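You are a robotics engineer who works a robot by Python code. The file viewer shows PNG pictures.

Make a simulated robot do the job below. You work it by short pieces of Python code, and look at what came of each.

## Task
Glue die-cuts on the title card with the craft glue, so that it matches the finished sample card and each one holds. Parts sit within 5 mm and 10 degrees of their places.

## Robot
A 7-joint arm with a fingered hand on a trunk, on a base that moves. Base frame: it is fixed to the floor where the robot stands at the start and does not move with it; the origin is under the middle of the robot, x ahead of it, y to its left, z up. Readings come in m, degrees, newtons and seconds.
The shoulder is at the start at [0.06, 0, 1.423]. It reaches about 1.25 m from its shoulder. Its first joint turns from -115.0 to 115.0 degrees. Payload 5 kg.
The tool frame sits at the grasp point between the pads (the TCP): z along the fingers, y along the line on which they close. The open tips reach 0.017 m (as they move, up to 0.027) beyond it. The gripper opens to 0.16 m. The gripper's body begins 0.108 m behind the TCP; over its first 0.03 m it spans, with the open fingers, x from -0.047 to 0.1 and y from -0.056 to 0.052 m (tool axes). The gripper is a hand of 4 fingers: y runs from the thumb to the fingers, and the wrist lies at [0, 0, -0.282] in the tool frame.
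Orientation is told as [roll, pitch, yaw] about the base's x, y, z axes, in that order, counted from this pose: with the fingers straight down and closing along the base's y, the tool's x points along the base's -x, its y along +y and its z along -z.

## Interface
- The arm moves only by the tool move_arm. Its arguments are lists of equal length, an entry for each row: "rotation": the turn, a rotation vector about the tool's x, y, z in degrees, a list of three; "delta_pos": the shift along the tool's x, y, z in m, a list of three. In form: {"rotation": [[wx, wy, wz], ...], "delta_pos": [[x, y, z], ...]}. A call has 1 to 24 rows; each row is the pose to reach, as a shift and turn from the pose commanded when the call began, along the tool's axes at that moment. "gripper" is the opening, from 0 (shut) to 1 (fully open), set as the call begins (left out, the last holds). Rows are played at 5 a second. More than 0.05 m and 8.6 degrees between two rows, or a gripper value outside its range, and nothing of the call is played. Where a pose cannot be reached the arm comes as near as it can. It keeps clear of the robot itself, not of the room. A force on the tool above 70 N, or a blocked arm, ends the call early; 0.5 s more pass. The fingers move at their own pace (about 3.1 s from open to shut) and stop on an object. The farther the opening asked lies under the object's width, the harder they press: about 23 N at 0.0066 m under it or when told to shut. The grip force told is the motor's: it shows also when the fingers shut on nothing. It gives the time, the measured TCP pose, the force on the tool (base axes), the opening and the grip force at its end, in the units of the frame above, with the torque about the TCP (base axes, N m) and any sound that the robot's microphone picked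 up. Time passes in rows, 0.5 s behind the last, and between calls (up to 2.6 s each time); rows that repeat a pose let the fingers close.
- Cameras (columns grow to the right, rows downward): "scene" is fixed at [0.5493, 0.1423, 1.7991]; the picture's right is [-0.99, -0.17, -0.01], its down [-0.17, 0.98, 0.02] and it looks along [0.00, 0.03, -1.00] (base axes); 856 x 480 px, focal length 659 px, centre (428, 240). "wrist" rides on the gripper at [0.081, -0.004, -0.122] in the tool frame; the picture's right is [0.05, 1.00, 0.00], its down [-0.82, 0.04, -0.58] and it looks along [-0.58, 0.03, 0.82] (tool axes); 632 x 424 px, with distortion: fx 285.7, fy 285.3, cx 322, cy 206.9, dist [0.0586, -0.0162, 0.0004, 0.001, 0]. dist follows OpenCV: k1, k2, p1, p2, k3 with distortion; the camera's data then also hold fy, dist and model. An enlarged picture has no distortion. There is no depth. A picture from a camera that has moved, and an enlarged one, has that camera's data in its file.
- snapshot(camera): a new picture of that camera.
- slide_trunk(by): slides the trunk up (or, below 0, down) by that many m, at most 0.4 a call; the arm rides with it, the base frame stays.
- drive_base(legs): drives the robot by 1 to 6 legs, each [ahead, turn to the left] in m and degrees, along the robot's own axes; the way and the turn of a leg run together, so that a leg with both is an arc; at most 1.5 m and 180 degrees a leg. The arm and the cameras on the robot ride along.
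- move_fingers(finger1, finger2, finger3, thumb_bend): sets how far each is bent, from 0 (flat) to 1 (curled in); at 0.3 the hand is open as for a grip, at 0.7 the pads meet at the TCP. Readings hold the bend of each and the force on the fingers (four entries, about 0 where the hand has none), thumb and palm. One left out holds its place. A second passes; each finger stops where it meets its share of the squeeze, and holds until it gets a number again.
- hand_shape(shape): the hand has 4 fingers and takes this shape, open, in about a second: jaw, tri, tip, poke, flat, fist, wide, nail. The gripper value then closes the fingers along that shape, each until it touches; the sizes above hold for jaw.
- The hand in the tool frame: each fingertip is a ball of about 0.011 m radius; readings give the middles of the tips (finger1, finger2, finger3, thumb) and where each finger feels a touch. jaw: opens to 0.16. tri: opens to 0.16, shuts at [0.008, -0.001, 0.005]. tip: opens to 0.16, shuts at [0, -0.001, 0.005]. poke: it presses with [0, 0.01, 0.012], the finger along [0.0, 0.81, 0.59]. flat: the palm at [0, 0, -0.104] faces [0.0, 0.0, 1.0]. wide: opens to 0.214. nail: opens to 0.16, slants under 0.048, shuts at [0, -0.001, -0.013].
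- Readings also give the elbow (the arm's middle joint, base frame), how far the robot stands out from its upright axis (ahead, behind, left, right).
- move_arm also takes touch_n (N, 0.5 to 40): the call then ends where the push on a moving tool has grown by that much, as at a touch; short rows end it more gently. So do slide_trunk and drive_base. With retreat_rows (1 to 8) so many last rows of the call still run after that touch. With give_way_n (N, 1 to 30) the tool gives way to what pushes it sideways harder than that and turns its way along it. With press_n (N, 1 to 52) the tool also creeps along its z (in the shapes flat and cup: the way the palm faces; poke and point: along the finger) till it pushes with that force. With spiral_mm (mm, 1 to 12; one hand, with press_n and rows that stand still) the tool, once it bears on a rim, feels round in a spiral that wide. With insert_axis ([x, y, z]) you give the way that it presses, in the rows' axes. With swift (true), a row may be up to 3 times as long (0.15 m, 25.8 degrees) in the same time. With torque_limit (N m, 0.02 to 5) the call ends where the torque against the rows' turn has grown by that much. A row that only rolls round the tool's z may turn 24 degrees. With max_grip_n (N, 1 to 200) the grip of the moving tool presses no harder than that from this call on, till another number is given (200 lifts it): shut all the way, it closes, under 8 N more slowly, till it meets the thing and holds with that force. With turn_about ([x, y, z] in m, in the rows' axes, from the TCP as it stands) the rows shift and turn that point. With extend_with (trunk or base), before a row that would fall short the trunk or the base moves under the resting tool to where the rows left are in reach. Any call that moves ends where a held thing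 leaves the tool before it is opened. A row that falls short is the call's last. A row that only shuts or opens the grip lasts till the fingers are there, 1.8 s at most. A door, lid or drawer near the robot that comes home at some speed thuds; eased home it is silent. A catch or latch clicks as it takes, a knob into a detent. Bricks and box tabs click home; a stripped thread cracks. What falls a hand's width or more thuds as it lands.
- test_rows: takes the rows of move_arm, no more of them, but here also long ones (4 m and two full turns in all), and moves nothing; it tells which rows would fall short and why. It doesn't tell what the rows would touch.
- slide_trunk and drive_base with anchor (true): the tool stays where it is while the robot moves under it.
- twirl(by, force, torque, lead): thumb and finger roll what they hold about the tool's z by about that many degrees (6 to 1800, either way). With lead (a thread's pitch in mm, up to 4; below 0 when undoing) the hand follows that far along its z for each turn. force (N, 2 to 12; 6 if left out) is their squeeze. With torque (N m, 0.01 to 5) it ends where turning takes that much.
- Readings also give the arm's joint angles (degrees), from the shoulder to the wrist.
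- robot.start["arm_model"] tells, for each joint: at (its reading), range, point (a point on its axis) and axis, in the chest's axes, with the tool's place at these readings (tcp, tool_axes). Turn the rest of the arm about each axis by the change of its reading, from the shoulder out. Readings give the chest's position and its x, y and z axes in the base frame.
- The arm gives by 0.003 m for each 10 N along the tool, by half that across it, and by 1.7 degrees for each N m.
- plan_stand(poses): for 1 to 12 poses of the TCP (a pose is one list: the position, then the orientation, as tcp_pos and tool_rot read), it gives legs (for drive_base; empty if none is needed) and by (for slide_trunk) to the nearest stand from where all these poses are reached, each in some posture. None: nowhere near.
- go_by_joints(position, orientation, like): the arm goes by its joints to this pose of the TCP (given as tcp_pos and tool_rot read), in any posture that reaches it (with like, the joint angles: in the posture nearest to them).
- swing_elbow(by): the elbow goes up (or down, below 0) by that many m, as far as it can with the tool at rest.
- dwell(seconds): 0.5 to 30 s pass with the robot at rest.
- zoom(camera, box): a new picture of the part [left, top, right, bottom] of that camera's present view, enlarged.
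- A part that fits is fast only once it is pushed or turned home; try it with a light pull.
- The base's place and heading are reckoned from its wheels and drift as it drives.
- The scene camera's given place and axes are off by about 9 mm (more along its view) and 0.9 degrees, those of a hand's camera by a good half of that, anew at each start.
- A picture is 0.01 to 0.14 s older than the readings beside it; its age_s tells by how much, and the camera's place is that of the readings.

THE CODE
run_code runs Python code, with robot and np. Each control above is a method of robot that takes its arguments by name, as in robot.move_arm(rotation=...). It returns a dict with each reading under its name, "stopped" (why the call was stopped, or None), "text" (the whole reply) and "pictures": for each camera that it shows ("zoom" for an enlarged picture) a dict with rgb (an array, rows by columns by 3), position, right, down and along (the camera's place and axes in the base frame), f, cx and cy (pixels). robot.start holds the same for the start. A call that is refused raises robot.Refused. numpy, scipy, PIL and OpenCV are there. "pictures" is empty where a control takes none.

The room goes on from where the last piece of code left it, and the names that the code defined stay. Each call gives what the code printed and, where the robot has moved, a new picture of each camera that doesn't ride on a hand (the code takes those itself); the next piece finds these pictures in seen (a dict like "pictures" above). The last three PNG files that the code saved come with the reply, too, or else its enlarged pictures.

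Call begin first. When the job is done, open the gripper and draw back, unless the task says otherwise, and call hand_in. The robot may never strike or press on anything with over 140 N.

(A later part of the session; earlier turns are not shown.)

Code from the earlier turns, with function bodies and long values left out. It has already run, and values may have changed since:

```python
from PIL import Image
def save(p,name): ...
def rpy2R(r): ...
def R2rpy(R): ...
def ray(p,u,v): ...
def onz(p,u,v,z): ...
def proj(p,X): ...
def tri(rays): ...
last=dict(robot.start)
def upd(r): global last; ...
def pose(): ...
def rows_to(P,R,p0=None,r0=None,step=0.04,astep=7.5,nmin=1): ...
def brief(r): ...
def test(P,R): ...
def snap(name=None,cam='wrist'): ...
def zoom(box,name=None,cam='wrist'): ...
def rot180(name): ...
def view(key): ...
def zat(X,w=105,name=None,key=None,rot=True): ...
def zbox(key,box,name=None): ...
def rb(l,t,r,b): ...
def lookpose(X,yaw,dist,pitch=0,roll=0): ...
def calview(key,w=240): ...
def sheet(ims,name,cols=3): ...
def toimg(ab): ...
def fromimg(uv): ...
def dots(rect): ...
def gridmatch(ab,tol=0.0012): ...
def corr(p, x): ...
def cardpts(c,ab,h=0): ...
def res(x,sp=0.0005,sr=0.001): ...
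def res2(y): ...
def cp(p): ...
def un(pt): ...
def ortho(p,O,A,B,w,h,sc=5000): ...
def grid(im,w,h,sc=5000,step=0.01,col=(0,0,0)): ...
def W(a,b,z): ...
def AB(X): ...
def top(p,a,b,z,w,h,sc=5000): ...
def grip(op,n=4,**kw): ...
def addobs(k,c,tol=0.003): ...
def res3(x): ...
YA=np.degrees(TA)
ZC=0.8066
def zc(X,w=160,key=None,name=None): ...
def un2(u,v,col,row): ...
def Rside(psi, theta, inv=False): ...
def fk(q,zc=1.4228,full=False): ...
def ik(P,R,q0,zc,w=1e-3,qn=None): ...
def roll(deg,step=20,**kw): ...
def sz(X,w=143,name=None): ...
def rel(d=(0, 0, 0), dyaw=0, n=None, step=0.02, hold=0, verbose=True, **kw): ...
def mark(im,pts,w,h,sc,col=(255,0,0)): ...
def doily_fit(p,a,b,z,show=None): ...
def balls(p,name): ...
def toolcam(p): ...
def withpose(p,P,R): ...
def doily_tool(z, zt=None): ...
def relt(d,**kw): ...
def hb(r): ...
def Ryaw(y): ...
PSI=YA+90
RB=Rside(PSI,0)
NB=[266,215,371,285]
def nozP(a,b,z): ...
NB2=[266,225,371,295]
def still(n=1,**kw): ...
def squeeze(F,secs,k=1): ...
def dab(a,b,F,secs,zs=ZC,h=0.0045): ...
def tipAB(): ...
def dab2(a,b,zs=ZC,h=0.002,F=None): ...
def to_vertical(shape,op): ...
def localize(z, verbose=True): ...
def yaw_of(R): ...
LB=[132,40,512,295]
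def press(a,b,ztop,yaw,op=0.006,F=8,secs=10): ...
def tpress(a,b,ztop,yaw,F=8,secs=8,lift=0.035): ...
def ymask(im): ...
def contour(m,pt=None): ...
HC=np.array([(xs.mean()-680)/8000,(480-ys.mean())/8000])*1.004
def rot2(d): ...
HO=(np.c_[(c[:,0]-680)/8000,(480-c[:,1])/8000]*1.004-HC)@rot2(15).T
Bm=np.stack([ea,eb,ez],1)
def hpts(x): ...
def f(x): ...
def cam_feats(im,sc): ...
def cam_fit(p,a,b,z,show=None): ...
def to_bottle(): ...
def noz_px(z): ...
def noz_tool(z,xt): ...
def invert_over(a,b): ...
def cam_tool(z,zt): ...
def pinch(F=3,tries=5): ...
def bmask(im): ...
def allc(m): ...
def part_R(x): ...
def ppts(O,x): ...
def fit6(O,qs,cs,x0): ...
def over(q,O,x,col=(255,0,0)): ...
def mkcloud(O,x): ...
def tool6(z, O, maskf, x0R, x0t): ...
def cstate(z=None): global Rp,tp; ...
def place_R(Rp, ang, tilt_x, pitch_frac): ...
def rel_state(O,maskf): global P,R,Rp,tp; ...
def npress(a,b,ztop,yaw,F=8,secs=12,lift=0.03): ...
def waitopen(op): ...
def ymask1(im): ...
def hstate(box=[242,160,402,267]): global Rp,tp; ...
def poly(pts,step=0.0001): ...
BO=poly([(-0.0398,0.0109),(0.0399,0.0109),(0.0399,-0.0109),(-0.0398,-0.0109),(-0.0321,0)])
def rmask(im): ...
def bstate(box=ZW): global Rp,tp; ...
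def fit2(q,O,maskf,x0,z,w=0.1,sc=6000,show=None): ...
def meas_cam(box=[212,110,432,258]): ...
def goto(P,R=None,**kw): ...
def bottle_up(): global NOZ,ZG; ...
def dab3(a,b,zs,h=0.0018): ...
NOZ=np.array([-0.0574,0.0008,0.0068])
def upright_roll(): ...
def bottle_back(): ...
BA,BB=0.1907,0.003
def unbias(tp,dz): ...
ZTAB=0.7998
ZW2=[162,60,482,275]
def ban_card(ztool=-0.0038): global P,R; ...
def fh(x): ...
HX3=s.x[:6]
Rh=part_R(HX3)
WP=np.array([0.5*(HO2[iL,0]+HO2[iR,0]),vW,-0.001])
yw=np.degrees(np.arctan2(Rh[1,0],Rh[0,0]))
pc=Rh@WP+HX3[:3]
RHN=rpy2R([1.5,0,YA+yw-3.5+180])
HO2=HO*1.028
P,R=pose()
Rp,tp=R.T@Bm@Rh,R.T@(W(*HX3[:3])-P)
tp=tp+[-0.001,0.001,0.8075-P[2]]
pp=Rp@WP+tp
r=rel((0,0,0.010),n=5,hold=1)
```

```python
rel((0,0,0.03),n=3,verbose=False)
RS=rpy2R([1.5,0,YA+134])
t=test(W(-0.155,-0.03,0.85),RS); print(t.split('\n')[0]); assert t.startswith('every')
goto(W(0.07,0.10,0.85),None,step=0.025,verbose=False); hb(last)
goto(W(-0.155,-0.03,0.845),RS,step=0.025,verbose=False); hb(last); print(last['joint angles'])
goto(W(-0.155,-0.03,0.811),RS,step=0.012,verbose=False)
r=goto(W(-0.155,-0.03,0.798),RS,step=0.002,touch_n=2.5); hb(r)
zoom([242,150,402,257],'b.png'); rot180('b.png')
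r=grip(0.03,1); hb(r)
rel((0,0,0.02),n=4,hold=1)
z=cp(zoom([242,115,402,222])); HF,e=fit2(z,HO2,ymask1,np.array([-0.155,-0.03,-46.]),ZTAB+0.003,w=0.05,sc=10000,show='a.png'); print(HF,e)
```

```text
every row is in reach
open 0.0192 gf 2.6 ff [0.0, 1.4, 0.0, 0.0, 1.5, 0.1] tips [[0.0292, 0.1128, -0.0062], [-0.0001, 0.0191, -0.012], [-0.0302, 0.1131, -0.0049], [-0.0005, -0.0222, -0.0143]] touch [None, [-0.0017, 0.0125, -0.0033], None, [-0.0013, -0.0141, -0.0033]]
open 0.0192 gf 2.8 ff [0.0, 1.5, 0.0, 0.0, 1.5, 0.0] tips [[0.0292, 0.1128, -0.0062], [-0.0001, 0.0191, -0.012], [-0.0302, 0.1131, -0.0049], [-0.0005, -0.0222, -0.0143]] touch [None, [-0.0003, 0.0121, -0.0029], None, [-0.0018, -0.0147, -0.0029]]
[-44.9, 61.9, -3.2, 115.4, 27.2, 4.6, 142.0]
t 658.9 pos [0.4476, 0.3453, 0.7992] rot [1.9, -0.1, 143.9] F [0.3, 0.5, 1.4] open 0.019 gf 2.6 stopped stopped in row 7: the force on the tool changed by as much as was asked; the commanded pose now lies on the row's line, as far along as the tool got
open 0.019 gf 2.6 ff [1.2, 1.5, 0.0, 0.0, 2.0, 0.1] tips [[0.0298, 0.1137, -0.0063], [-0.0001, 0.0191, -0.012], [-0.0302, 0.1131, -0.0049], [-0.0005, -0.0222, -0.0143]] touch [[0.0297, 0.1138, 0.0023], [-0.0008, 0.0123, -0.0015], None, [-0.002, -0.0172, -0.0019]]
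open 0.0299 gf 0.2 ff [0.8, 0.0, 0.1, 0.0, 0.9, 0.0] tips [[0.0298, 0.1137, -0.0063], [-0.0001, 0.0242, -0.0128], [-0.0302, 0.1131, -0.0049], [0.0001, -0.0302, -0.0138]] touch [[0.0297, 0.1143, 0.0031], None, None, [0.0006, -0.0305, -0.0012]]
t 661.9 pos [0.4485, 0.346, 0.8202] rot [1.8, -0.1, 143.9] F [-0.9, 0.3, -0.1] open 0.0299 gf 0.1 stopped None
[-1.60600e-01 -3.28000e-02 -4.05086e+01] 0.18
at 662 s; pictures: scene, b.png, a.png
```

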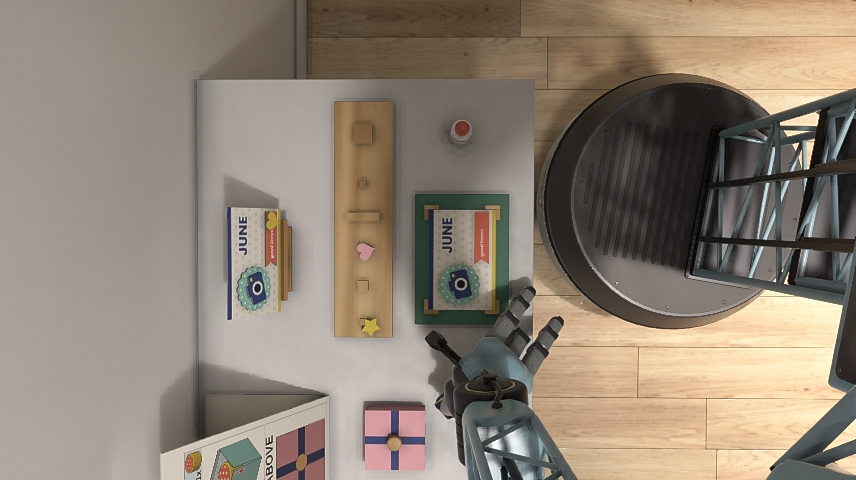

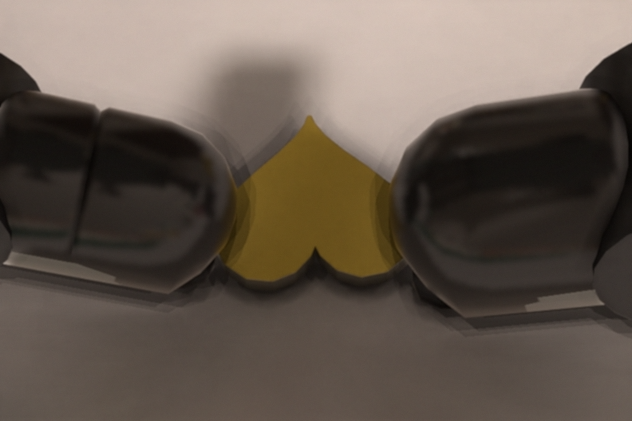

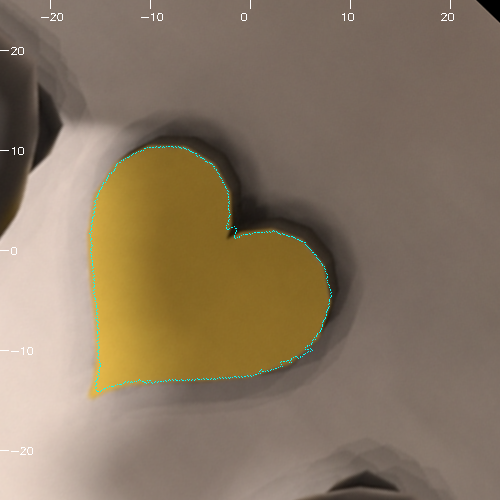

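```python
DG=134.; dg=np.array([np.cos(np.radians(DG)),np.sin(np.radians(DG))]); dn=np.array([-dg[1],dg[0]])
pr=HO2@dg; lat=(HO2@dn)[pr>pr.max()-0.0003].mean(); near=np.abs(HO2@dn-lat)<0.005; lo=pr[near].min()
print(pr.max(),lo,lat,np.polyfit((HO2@dn)[near&(pr<0)],pr[near&(pr<0)],1))
HPC=0.5*(pr.max()+lo)*dg+lat*dn; HW=pr.max()-lo; print(HPC,HW)
def heart_tool(zt,x0=None,box=[242,150,402,257]):
    # planar fit in the tool frame: centroid and heading (u relative to a hand at yaw YA)
    Rn=rpy2R([HR,0,YA]); P=W(0,0,1.0); q=withpose(zoom(box),P,Rn)
    x0=np.r_[-rot2(180-DG)@HPC,180-DG] if x0 is None else x0
    x,e=fit2(q,HO2,ymask1,x0,1.0-zt,w=0.05,sc=10000,show='a.png')
    pcn=x[:2]+rot2(x[2])@HPC
    return x,Rn.T@(W(pcn[0],pcn[1],1.0-zt)-P),e
HR=1.5
def pick_heart():
    global HF
    yaw=YA+HF[2]+DG-180; Rq=rpy2R([HR,0,yaw]); c=HF[:2]+rot2(HF[2])@HPC
    goto(W(c[0],c[1],0.85),Rq,gripper=0.025/0.16,verbose=False); waitopen(0.025)
    goto(W(c[0],c[1],0.809),Rq,step=0.014,hold=1,verbose=False)
    P,R=pose(); x,pt,e=heart_tool(P[2]-ZTAB-0.003); print(x,pt.round(4),e)
    r=rel(R@[pt[0],pt[1]+0.0006,0]+[0,0,0.7972-P[2]],dyaw=x[2]-(180-DG),n=5,touch_n=2.5,verbose=False)
    r=still(4,press_n=2.5); hb(r)
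    x,pt,e=heart_tool(-0.0036); print(x,pt.round(4),e)
    if abs(pt[0])>0.0025 or abs(pt[1]+0.0005)>0.003 or r['finger forces'][4]+r['finger forces'][1]<1.5: return False
    r=still(4,press_n=2.5,gripper=0.0128/0.16,max_grip_n=2.5); hb(r)
    r=rel((0,0,0.010),n=3,hold=1); hb(r)
    x,pt,e=heart_tool(-0.0038); print(x,pt.round(4),e)
    return r['finger forces'][1]>0.7 and r['finger forces'][4]>0.7
goto(W(-0.14,-0.02,0.90),[0,0,YA+134],verbose=False)
roll(-140,step=20)
ok=pick_heart(); print(ok,last['joint angles'])
if ok: r=upd(robot.dwell(seconds=6)); hb(r); print(heart_tool(-0.0038))
```

```text
0.013443577977008975 -0.010161181341432346 0.0023007508419780843 [ 0.01923748 -0.01006879]
[-0.00279509 -0.00041766] 0.02360475931844132
t 664.8 pos [0.4586, 0.3301, 0.899] rot [0.1, 0.5, -75.2] F [-0.3, -0.5, -0.3] open 0.0302 gf 0.0 stopped None
[-34.9, 55.5, 5.2, 119.9, -41.5, 6.0, 64.4]
[4.00000e-04 3.70000e-03 4.65087e+01] [-0.0014  0.0011  0.0061] 0.12
open 0.0257 gf 0.1 ff [0.1, 0.0, 0.0, 0.0, 1.4, 0.0] tips [[0.03, 0.1225, -0.0134], [0.0, 0.0227, -0.0124], [-0.0293, 0.1248, -0.0146], [-0.0002, -0.0247, -0.0142]] touch [None, None, None, [-0.0002, -0.0251, -0.001]]
[1.20000e-03 2.20000e-03 4.59142e+01] [ 0.0001  0.0005 -0.0036] 0.13
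False [-45.3, 67.1, -2.7, 113.6, -37.0, -2.7, 67.4]
at 670 s; pictures: scene, a.png
```

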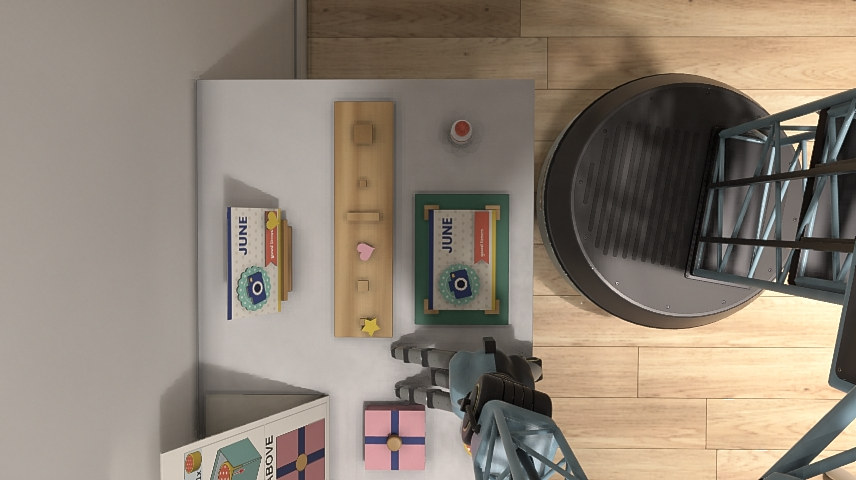

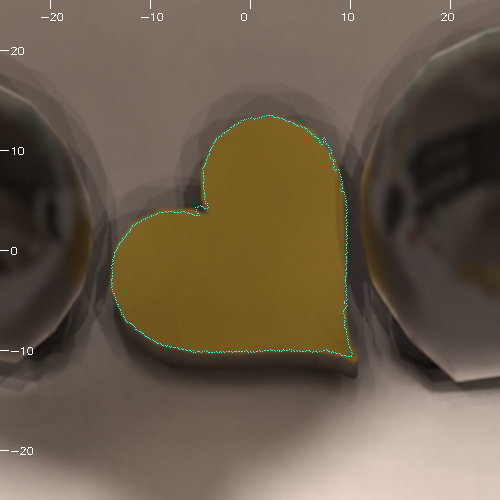

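```python
sz(W(-0.21,0.08,0.82),143,'b.png')
r=still(4,press_n=2.5,gripper=0.0128/0.16,max_grip_n=2.5); hb(r)
r=rel((0,0,0.010),n=3,hold=1); hb(r)
x,pt,e=heart_tool(-0.0038); print(x,pt.round(4),e)
if r['finger forces'][1]>0.7 and r['finger forces'][4]>0.7:
    Rq=rpy2R([HR,0,YA-90])
    goto(W(-0.151,-0.048,0.812),Rq,step=0.008,verbose=False)
    r=upd(robot.dwell(seconds=6)); hb(r); print(heart_tool(-0.0038))
```

```text
open 0.0171 gf 2.2 ff [0.0, 1.9, 1.1, 0.0, 3.9, 0.0] tips [[0.0301, 0.1163, -0.0075], [0.0002, 0.0171, -0.012], [-0.03, 0.1151, -0.0062], [-0.0008, -0.0222, -0.0146]] touch [None, [-0.0003, 0.0106, -0.002], [-0.0301, 0.1138, 0.0038], [-0.0001, -0.0175, -0.0021]]
t 673.0 pos [0.4454, 0.3528, 0.8078] rot [1.7, -0.1, -76.0] F [0.1, 0.3, -0.4] open 0.017 gf 2.7 stopped None
open 0.017 gf 2.7 ff [0.0, 1.3, 0.0, 0.0, 1.2, 0.0] tips [[0.0302, 0.1141, -0.0066], [0.0002, 0.0171, -0.012], [-0.0297, 0.113, -0.0055], [-0.0008, -0.0222, -0.0146]] touch [None, [-0.0001, 0.0108, -0.0027], None, [-0.0004, -0.0132, -0.0018]]
[2.90000e-03 2.30000e-03 4.18677e+01] [-0.0001 -0.001  -0.0038] 0.18
open 0.0149 gf 2.5 ff [0.0, 2.2, 0.1, 0.1, 2.2, 0.0] tips [[0.0299, 0.1131, -0.0058], [-0.0004, 0.0179, -0.0112], [-0.0297, 0.1126, -0.0051], [-0.0003, -0.0215, -0.0126]] touch [None, [-0.0002, 0.0109, -0.0024], None, [-0.0003, -0.0136, -0.0007]]
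(array([3.10000e-03, 1.80000e-03, 4.17295e+01]), array([ 0.00037215, -0.00119212, -0.00383252]), np.float64(0.2))
at 680 s; pictures: scene, b.png, a.png
```

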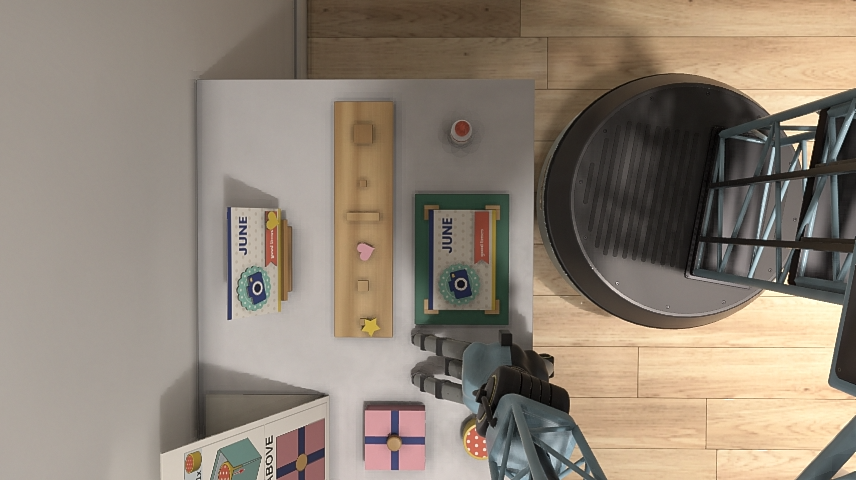

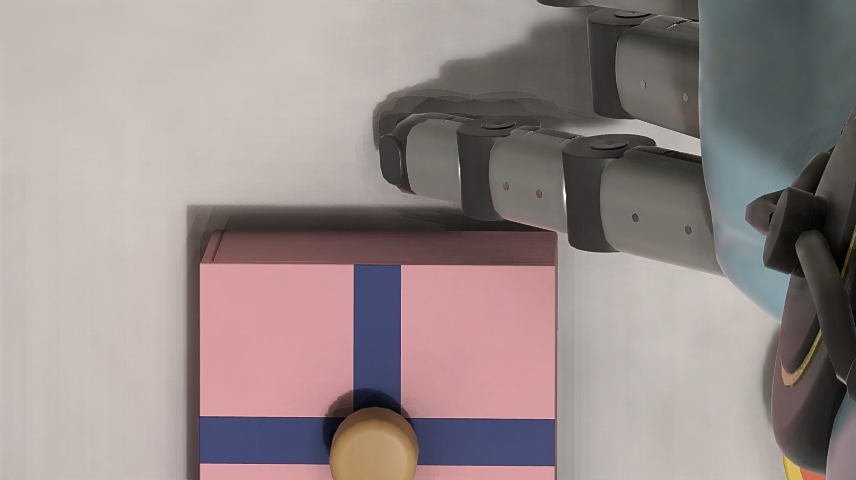

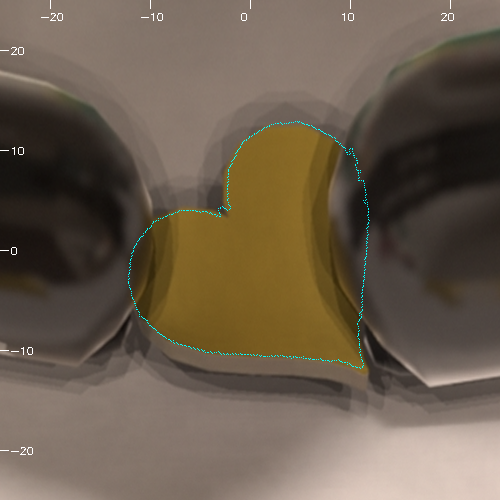

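```python
r=rel((0,0,-0.015),n=7,touch_n=2.5); hb(r)
r=grip(0.026,1); hb(r)
rel((0,0,0.02),n=4,hold=1)
z=cp(zoom([242,115,402,222])); HF,e=fit2(z,HO2,ymask1,np.array([-0.149,-0.051,-48.]),ZTAB+0.003,w=0.05,sc=10000,show='a.png'); print(HF,e)
DG=137.5
rel((0,0,0.025),n=2,verbose=False)
RT=rpy2R([1.0,0,YA-90])
goto(W(0.0345,-0.0293-0.0022,0.845),RT,step=0.035,verbose=False)
goto(W(0.0345,-0.0293-0.0022,0.815),RT,step=0.015,hold=1)
def meas_ban(box=ZW2):
    z=zoom(LB); P,R=localize(z,False); q=withpose(zoom(box),P,R)
    print('banner',fit2(q,BO,rmask,np.array([0.0345,-0.0293,0.]),ZC+0.003),'tcp',AB(P).round(4)); return P,R,z
P,R,z=meas_ban()
r=rel(W(0.0345,-0.0293-0.0020,0.806)-P,n=5,touch_n=2); hb(r)
P,R,z=meas_ban(); save(z,'b.png'); rot180('b.png')
```

```text
t 682.0 pos [0.4314, 0.3372, 0.8] rot [1.8, 0.1, -80.0] F [-0.5, -0.6, 1.4] open 0.0148 gf 2.8 stopped stopped in row 7: the force on the tool changed by as much as was asked; the commanded pose now lies on the row's line, as far along as the tool got
open 0.0148 gf 2.8 ff [0.4, 2.0, 0.9, 0.1, 2.1, 0.0] tips [[0.0299, 0.1131, -0.0058], [-0.0004, 0.0179, -0.0112], [-0.0294, 0.1134, -0.0063], [-0.0003, -0.0215, -0.0126]] touch [[0.0299, 0.1128, 0.0038], [0.0, 0.0118, -0.0012], [-0.0294, 0.1133, 0.0048], [-0.0002, -0.0135, -0.0018]]
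open 0.0249 gf 0.1 ff [0.2, 0.1, 0.8, 0.1, 0.1, 0.0] tips [[0.0299, 0.1131, -0.0058], [-0.0004, 0.023, -0.0113], [-0.0294, 0.1134, -0.0063], [-0.0002, -0.0256, -0.0148]] touch [None, None, [-0.0297, 0.1126, 0.0036], None]
t 684.8 pos [0.431, 0.337, 0.819] rot [1.6, 0.0, -79.8] F [0.2, 0.3, -0.4] open 0.0256 gf 0.1 stopped None
[ -0.1479  -0.0499 -47.7116] 0.12
t 688.2 pos [0.4779, 0.1573, 0.8146] rot [1.0, 0.0, -79.9] F [-0.7, 0.0, -0.1] open 0.0256 gf 0.0 stopped None
banner (array([ 0.0347, -0.0292, -0.005 ]), np.float64(0.05)) tcp [ 0.0356 -0.0328  0.8165]
t 689.5 pos [0.4777, 0.1609, 0.8079] rot [1.1, 0.1, -79.9] F [0.6, 0.3, -0.2] open 0.0256 gf 0.0 stopped None
open 0.0256 gf 0.0 ff [0.0, 0.0, 0.1, 0.0, 0.0, 0.0] tips [[0.0301, 0.1242, -0.0151], [-0.0004, 0.0244, -0.0113], [-0.0299, 0.1241, -0.0145], [-0.0002, -0.0256, -0.0148]] touch None
banner (array([ 0.0348, -0.0292,  0.0388]), np.float64(0.07)) tcp [ 0.0339 -0.0321  0.8075]
at 690 s; pictures: scene, a.png, b.png
```

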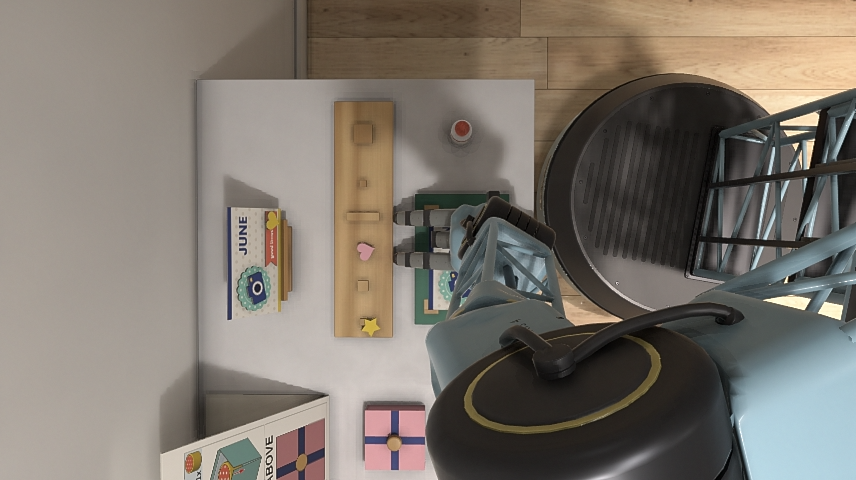

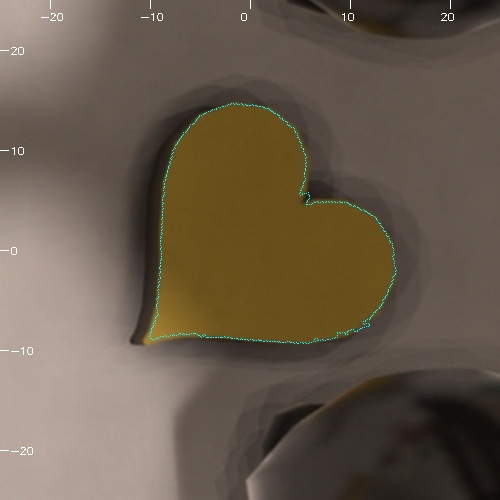

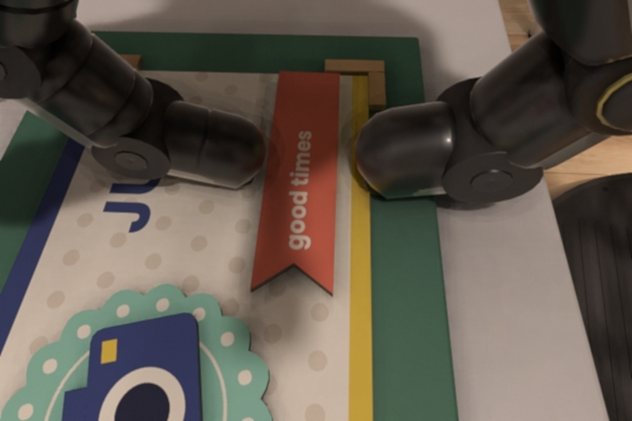

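```python
upd(robot.dwell(seconds=30))
r=rel((0,0,-0.0012),n=2,touch_n=2); hb(r)
P,R,z=meas_ban()
r=grip(0.013,1,max_grip_n=1.5); hb(r)
r=upd(robot.dwell(seconds=1.5)); hb(r)
P,R,z=meas_ban(); save(z,'a.png'); rot180('a.png')
r=grip(0.027,1); hb(r)
rel((0,0,0.03),n=4,hold=1)
P,R,z=meas_ban([162,20,482,235])
```

```text
t 720.2 pos [0.4793, 0.1592, 0.8054] rot [1.1, 0.0, -79.9] F [0.2, 0.6, -0.2] open 0.0256 gf 0.0 stopped None
open 0.0256 gf 0.0 ff [0.0, 0.1, 0.0, 0.0, 0.0, 0.1] tips [[0.0301, 0.1242, -0.0151], [-0.0004, 0.0244, -0.0113], [-0.0299, 0.1241, -0.0145], [-0.0002, -0.0256, -0.0148]] touch None
banner (array([ 0.0347, -0.0293, -0.0089]), np.float64(0.07)) tcp [ 0.0339 -0.0317  0.806 ]
open 0.0191 gf 1.6 ff [0.1, 2.0, 0.0, 0.1, 0.0, 0.0] tips [[0.031, 0.1186, -0.0105], [0.0, 0.0203, -0.0108], [-0.029, 0.1191, -0.0101], [0.0002, -0.0227, -0.0142]] touch [None, [-0.0004, 0.0131, -0.0048], None, None]
open 0.0192 gf 1.3 ff [0.0, 2.2, 0.1, 0.0, 0.0, 0.0] tips [[0.0299, 0.118, -0.0083], [0.0, 0.0203, -0.0108], [-0.0296, 0.1179, -0.0085], [0.0002, -0.0227, -0.0142]] touch [None, [0.0001, 0.0129, -0.0048], None, None]
banner (array([ 0.0347, -0.0293,  0.0997]), np.float64(0.09)) tcp [ 0.0338 -0.0313  0.8061]
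open 0.0253 gf 0.1 ff [0.1, 0.1, 0.0, 0.0, 0.0, 0.0] tips [[0.0295, 0.1255, -0.0151], [-0.0002, 0.0241, -0.0111], [-0.0304, 0.1249, -0.0148], [-0.0005, -0.0264, -0.014]] touch None
t 726.6 pos [0.4773, 0.1603, 0.8365] rot [1.1, 0.0, -79.9] F [-0.8, -0.7, 0.1] open 0.0258 gf 0.0 stopped None
banner (array([ 0.0348, -0.0293, -0.06  ]), np.float64(0.08)) tcp [ 0.0334 -0.032   0.8366]
at 727 s; pictures: scene, a.png
```

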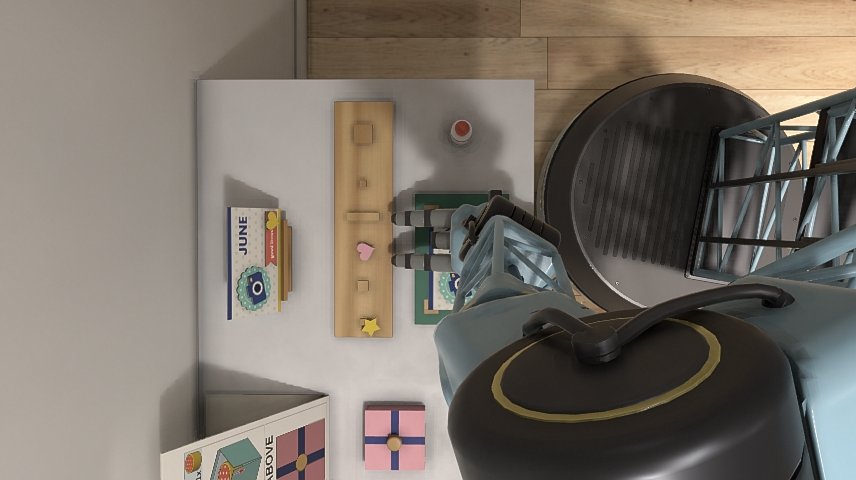

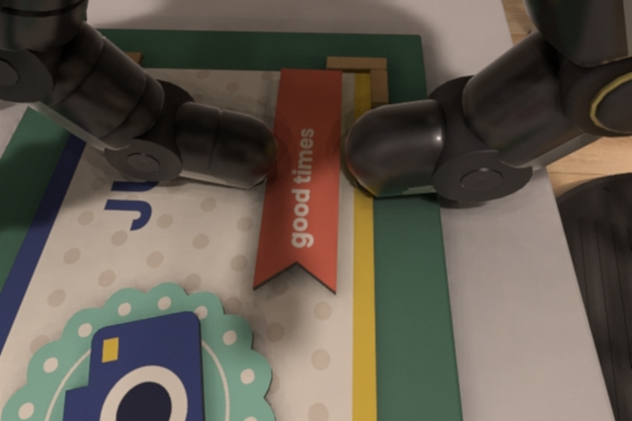

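```python
import inspect
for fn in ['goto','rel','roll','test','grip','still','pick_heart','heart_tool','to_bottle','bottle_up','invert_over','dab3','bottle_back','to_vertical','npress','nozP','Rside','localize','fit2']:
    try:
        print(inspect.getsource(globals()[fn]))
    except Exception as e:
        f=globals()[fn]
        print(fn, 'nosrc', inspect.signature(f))
print(last['text'])
```

```text
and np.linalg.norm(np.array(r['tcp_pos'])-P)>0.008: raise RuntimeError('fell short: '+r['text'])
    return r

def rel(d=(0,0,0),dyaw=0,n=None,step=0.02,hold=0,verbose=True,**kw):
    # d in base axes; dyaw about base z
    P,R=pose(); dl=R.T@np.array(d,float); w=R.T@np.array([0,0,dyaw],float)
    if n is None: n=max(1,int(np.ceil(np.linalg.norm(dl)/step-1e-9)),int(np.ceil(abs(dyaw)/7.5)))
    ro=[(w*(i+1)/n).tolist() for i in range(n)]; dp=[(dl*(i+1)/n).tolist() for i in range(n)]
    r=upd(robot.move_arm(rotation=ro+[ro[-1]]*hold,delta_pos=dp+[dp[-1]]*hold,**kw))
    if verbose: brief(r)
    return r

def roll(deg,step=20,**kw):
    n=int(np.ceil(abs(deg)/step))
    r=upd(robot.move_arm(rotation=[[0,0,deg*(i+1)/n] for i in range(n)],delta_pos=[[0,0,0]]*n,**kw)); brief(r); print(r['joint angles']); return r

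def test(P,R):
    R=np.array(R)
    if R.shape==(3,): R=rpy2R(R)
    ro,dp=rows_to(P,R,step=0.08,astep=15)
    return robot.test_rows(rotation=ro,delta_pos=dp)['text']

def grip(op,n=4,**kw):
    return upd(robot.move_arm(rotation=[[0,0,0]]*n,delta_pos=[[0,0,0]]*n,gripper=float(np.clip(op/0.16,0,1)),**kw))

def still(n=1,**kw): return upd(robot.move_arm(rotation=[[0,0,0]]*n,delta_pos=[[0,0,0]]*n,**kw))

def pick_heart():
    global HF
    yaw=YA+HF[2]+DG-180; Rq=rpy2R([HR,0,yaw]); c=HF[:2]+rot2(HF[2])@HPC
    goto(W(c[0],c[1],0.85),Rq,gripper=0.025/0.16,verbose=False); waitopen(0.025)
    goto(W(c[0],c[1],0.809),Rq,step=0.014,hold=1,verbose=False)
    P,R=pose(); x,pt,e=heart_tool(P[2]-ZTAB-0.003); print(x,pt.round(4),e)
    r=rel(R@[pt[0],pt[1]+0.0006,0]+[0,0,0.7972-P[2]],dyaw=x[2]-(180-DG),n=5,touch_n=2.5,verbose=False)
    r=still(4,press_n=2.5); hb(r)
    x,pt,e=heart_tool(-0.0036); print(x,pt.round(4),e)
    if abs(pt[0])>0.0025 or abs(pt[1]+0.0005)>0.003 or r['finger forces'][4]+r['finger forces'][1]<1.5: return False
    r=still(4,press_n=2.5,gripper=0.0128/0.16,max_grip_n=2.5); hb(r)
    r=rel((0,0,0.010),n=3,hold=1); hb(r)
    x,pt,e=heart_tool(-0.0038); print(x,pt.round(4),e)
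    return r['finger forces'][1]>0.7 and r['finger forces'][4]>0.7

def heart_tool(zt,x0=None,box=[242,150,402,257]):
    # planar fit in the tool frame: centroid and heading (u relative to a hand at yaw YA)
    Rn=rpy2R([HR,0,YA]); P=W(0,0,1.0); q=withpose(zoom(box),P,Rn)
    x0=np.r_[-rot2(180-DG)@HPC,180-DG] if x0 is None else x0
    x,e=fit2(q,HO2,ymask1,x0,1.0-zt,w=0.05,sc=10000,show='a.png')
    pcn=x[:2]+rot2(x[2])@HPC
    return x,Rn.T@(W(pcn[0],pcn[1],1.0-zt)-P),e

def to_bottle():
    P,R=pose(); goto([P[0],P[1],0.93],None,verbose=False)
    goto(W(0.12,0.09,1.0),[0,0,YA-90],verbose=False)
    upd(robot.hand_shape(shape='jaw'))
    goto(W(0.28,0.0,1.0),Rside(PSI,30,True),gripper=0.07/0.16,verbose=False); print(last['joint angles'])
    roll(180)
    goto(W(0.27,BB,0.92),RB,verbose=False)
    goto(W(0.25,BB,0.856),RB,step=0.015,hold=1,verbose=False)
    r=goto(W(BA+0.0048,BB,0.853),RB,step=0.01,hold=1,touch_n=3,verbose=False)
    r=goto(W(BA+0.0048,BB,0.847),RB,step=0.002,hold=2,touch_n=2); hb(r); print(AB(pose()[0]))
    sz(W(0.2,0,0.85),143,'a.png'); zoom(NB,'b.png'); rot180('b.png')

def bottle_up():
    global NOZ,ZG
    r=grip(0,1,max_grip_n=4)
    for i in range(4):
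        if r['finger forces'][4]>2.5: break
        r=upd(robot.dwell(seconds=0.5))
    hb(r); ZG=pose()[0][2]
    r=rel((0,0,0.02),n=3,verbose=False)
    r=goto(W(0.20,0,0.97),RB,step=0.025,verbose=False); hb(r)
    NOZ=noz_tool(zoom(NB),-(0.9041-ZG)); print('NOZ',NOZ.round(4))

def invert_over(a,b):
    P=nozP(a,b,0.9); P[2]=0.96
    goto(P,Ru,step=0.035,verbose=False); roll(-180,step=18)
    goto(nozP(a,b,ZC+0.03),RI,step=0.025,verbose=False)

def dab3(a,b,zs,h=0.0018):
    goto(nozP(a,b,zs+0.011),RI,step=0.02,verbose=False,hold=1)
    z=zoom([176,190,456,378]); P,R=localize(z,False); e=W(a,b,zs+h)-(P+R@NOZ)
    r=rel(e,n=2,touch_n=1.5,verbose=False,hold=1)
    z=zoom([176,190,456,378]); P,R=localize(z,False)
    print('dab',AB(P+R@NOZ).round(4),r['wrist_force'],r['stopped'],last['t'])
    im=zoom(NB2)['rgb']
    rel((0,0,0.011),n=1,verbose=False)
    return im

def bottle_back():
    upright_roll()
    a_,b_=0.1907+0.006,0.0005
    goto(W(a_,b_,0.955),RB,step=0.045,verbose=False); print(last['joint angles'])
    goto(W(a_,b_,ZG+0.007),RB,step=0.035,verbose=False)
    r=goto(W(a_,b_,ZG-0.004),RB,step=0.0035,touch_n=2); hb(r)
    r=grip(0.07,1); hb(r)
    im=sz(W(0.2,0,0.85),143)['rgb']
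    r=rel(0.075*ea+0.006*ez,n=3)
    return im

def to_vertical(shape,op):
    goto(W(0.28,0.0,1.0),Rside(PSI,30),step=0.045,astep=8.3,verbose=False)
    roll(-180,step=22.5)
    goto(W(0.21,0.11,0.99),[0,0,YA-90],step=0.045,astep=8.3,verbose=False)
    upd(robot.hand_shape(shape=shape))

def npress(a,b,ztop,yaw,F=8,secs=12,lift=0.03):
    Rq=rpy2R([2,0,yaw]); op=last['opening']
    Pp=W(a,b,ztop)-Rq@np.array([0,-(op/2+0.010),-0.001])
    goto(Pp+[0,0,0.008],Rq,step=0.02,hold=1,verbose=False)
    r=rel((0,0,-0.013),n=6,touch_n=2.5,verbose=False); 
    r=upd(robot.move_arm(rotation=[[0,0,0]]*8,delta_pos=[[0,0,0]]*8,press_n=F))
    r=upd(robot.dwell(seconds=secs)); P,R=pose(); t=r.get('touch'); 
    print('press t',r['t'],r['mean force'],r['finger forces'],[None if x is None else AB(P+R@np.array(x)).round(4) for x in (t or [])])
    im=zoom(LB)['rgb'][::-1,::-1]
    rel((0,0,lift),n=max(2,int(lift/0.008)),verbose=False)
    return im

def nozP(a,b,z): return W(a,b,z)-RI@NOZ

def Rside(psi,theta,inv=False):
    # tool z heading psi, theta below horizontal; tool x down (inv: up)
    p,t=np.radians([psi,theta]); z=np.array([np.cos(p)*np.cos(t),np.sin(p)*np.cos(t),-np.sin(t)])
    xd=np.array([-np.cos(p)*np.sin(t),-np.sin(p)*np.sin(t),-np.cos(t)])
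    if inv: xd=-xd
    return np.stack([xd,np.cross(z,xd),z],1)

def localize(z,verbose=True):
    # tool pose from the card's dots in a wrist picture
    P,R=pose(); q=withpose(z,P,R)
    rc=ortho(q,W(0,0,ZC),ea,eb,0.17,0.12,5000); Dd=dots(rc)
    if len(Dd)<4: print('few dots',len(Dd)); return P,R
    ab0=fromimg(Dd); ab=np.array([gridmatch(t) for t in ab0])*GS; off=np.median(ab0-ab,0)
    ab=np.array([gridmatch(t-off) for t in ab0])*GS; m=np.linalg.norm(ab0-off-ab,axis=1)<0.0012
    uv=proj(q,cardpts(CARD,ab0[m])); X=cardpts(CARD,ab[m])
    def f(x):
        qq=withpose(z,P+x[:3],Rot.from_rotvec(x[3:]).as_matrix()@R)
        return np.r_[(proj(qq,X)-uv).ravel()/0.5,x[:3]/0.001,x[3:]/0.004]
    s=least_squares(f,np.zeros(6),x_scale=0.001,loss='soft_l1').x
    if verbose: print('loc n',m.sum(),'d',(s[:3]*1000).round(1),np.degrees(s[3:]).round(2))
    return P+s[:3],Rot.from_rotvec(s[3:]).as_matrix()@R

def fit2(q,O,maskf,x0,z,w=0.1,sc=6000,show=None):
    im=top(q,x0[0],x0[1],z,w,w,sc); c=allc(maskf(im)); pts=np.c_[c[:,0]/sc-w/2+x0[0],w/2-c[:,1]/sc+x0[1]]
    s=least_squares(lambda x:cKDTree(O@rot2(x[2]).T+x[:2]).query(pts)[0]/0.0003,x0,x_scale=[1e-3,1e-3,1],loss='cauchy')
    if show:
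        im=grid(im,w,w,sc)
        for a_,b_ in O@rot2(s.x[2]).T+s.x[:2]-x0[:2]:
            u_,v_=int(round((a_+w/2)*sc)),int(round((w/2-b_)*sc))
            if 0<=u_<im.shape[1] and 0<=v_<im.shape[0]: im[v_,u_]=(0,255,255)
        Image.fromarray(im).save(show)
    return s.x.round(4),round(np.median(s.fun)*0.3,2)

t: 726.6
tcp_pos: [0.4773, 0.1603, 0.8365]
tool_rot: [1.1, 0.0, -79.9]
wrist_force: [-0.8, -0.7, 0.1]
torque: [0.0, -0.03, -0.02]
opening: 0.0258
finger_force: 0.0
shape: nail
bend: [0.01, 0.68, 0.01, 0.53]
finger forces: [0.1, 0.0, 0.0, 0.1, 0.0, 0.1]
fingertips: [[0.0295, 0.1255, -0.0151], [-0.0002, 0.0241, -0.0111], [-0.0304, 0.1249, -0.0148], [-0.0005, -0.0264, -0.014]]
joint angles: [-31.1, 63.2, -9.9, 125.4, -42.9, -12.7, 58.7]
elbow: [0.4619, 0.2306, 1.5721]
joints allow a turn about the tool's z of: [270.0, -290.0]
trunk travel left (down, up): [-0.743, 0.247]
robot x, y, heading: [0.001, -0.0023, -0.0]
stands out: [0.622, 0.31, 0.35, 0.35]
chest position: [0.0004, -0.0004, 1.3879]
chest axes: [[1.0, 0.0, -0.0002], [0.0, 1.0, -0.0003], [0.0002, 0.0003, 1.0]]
at 727 s; pictures: none, as the robot has not moved
```

```python
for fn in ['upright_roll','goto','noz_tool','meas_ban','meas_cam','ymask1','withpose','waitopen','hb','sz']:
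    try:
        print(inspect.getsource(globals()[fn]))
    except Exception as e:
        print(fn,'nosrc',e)
print('HF',HF,'HC',HC,'DG',DG,'HPC',HPC,'HR',HR,'PSI',PSI,'BA',BA,BB,'NOZ',NOZ,'ZG',ZG,'LB',LB,'NB',NB,'NB2',NB2)
s=snap('scene') if 'camera' in inspect.signature(snap).parameters or True else None
```

```text
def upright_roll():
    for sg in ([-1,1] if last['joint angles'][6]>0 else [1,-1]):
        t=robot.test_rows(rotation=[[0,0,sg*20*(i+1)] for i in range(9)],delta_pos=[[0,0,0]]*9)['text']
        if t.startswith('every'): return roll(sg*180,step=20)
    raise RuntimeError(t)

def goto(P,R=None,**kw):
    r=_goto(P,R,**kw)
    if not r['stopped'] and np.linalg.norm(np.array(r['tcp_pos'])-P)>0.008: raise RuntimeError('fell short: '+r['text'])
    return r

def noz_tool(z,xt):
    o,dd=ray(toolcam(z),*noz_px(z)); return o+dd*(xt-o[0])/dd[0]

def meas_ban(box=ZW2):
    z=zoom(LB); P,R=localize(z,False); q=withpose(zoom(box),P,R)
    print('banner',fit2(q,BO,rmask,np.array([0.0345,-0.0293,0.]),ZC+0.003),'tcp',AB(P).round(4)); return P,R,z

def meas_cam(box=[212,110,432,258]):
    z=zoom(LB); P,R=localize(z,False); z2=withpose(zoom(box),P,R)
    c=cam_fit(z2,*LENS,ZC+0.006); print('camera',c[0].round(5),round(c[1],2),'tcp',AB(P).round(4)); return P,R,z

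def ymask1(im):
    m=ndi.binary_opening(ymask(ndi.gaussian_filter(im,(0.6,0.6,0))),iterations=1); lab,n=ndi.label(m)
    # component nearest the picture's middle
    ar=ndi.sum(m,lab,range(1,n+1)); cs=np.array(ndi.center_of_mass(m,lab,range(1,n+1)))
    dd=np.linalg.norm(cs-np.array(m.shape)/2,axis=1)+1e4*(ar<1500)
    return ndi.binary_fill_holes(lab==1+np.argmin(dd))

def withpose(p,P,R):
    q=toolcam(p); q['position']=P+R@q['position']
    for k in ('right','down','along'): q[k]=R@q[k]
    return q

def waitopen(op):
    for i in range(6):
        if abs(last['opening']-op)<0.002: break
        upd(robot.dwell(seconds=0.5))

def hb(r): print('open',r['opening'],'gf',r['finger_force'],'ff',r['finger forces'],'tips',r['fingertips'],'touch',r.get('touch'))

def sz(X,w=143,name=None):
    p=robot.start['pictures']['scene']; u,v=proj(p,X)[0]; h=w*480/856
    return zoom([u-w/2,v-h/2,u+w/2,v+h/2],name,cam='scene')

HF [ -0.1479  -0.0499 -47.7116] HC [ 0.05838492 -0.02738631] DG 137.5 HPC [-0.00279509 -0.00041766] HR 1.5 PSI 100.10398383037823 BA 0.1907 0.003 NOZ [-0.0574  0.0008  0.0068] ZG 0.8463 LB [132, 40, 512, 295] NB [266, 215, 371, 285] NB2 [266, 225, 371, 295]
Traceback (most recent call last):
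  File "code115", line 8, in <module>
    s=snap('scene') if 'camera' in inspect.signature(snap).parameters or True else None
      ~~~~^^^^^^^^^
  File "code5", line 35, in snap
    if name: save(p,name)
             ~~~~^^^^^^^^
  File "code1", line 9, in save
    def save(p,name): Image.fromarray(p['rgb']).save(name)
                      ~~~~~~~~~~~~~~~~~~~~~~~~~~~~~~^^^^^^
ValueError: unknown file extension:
at 727 s; pictures: none, as the robot has not moved
```

```python
P,R=pose(); goto([P[0],P[1],0.93],None,verbose=False)
goto(W(0.12,0.09,1.0),[0,0,YA-90],verbose=False)
upd(robot.hand_shape(shape='jaw'))
print(test(W(0.28,0.0,1.0),Rside(PSI,30,True)))
goto(W(0.28,0.0,1.0),Rside(PSI,30,True),gripper=0.07/0.16,verbose=False); print(last['joint angles'])
for sg in (1,-1):
    print(sg,robot.test_rows(rotation=[[0,0,sg*20*(i+1)] for i in range(9)],delta_pos=[[0,0,0]]*9)['text'])
print(last['text'])
```

```text
every row is in reach
fingertips at the last pose, as now bent (base frame): [[0.64, -0.042, 1.024], [0.639, -0.057, 0.997], [0.646, -0.072, 0.972], [0.465, -0.089, 0.999]]
[67.9, 79.0, 48.3, 102.6, -8.5, 56.4, -34.1]
1 every row is in reach
fingertips at the last pose, as now bent (base frame): [[0.511, -0.095, 0.972], [0.509, -0.08, 0.998], [0.506, -0.066, 1.024], [0.602, -0.066, 0.999]]
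-1 would fall short: row 9 (row 9: the arm would meet the robot's body; short by 0.0 m and 7.0 degrees; another posture of the arm reaches the last pose; with extend_with the robot looks for a place from which the rows are in reach)
fingertips at the last pose, as now bent (base frame): [[0.511, -0.095, 0.972], [0.509, -0.08, 0.998], [0.506, -0.066, 1.024], [0.602, -0.066, 0.999]]
t: 732.8
tcp_pos: [0.554, -0.0783, 1.0013]
tool_rot: [0.4, 59.9, -79.9]
wrist_force: [0.5, -0.3, 0.0]
torque: [-0.01, 0.01, -0.03]
opening: 0.0727
finger_force: 2.0
shape: jaw
bend: [0.53, 0.53, 0.53, 0.51]
finger forces: [0.1, 0.1, 0.0, 0.0, 0.0, 0.0]
fingertips: [[0.0307, 0.045, 0.0057], [0.0009, 0.0451, 0.0062], [-0.0298, 0.0451, 0.0064], [0.0002, -0.0508, 0.0037]]
joint angles: [67.9, 79.0, 48.3, 102.6, -8.5, 56.4, -34.1]
elbow: [0.2782, -0.4429, 1.4537]
joints allow a turn about the tool's z of: [260.0, -160.0]
trunk travel left (down, up): [-0.743, 0.247]
robot x, y, heading: [0.001, -0.0023, -0.0]
stands out: [0.662, 0.31, 0.35, 0.537]
chest position: [-0.0006, 0.0003, 1.3866]
chest axes: [[1.0, 0.0002, 0.0002], [-0.0002, 1.0, 0.0], [-0.0002, 0.0, 1.0]]
at 733 s; pictures: scene
```

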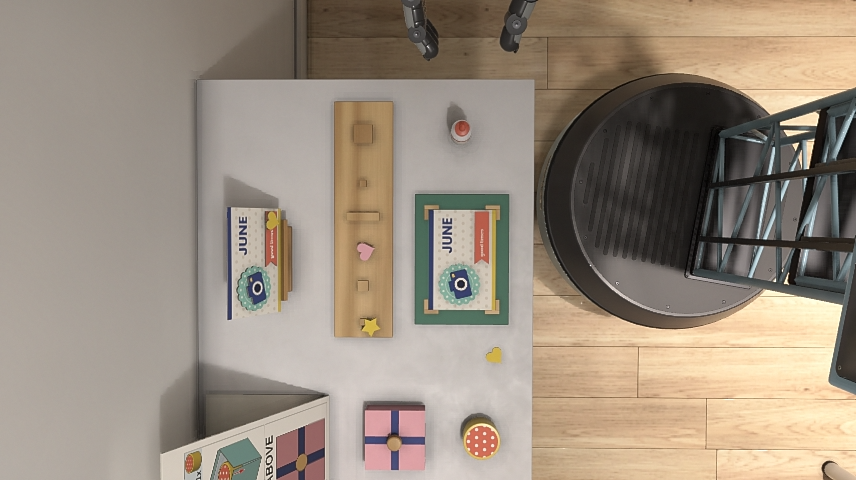

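```python
roll(180)
goto(W(0.27,BB,0.92),RB,verbose=False)
goto(W(0.25,BB,0.856),RB,step=0.015,hold=1,verbose=False)
r=goto(W(BA+0.0048,BB,0.853),RB,step=0.01,hold=1,touch_n=3,verbose=False)
r=goto(W(BA+0.0048,BB,0.847),RB,step=0.002,hold=2,touch_n=2); hb(r); print(AB(pose()[0]))
sz(W(0.2,0,0.85),143,'a.png'); zoom(NB,'b.png'); rot180('b.png')
```

```text
t 735.3 pos [0.5545, -0.0778, 1.0014] rot [0.6, -60.3, 99.4] F [0.6, -0.3, -0.5] open 0.0704 gf 0.0 stopped None
[35.1, 63.0, 5.6, 102.2, 39.8, 67.6, 105.7]
t 742.1 pos [0.5406, 0.0065, 0.846] rot [-118.8, -89.6, -141.1] F [0.0, 0.2, -0.5] open 0.0704 gf 0.1 stopped None
open 0.0704 gf 0.1 ff [0.1, 0.0, 0.0, 0.0, 0.1, 0.0] tips [[0.0307, 0.045, 0.0057], [-0.0003, 0.0459, 0.0064], [-0.0298, 0.0451, 0.0064], [0.0005, -0.0473, 0.0037]] touch None
[0.19470257 0.00262043 0.846     ]
at 742 s; pictures: scene, a.png, b.png
```

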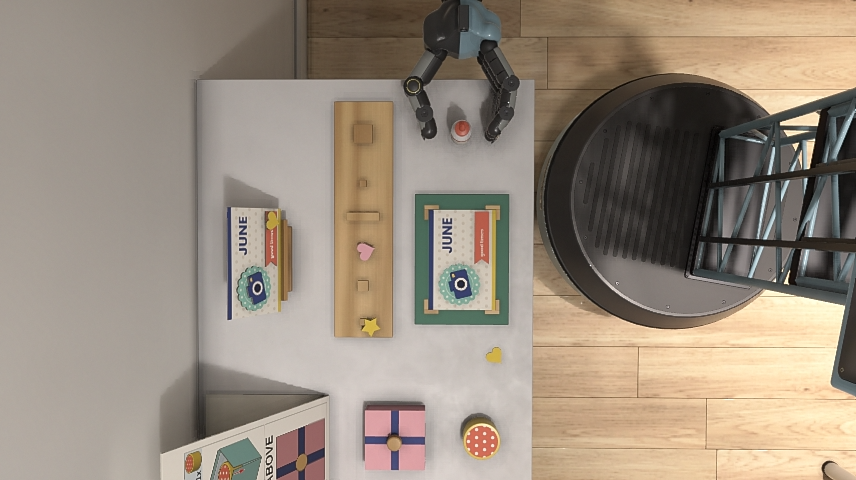

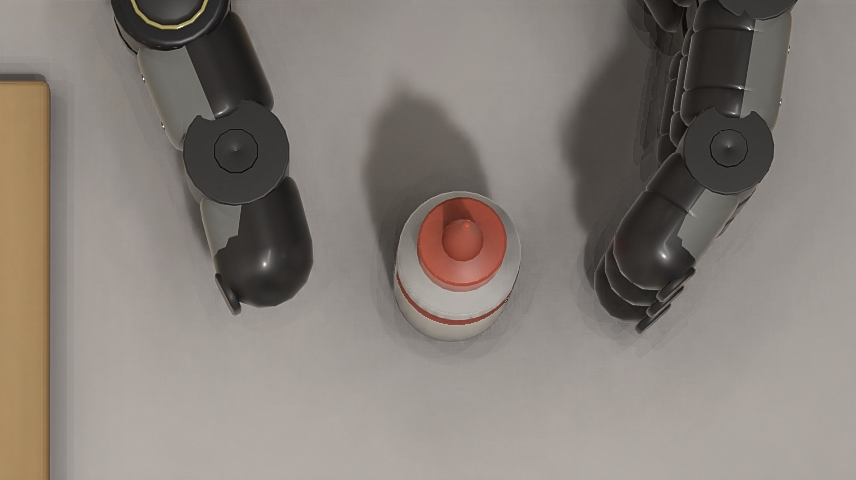

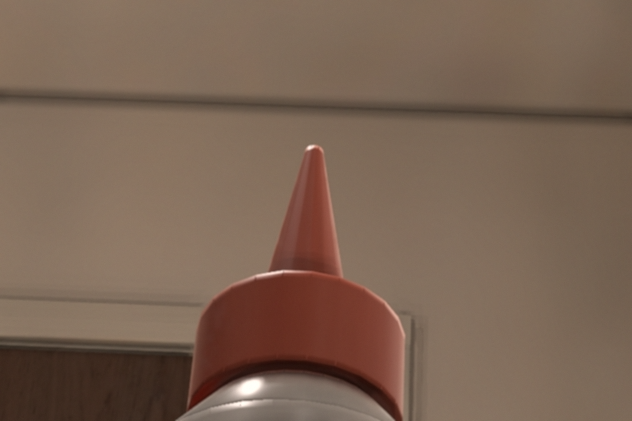

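```python
bottle_up()
HT=np.array([0.0592,-0.0275]); O=HO2@rot2(-15).T+HT
print('heart extent',O.min(0),O.max(0))
from matplotlib.path import Path as MP
```

```text
open 0.0251 gf 4.1 ff [1.3, 1.4, 1.0, 0.1, 3.7, 0.0] tips [[0.0301, 0.0219, 0.0073], [0.0003, 0.0231, 0.006], [-0.03, 0.018, 0.0055], [0.0003, -0.0271, 0.004]] touch [[0.0298, 0.0128, 0.0056], [0.0009, 0.0133, 0.0062], [-0.03, 0.0093, 0.0045], [0.0004, -0.0163, 0.0053]]
open 0.0251 gf 4.1 ff [1.3, 1.3, 1.0, 0.1, 3.6, 0.0] tips [[0.0301, 0.0219, 0.0073], [0.0003, 0.0231, 0.006], [-0.03, 0.018, 0.0055], [0.0003, -0.0271, 0.004]] touch [[0.0301, 0.0129, 0.0058], [0.001, 0.0132, 0.0058], [-0.0299, 0.0092, 0.0057], [0.0003, -0.0162, 0.0055]]
NOZ [-0.058  -0.0017  0.0062]
heart extent [ 0.04691549 -0.04179248] [ 0.07297631 -0.0161187 ]
Traceback (most recent call last):
  File "code118", line 5, in <module>
    from matplotlib.path import Path as MP
ModuleNotFoundError: No module named 'matplotlib'
at 747 s; pictures: scene, 882_zoom.png
```

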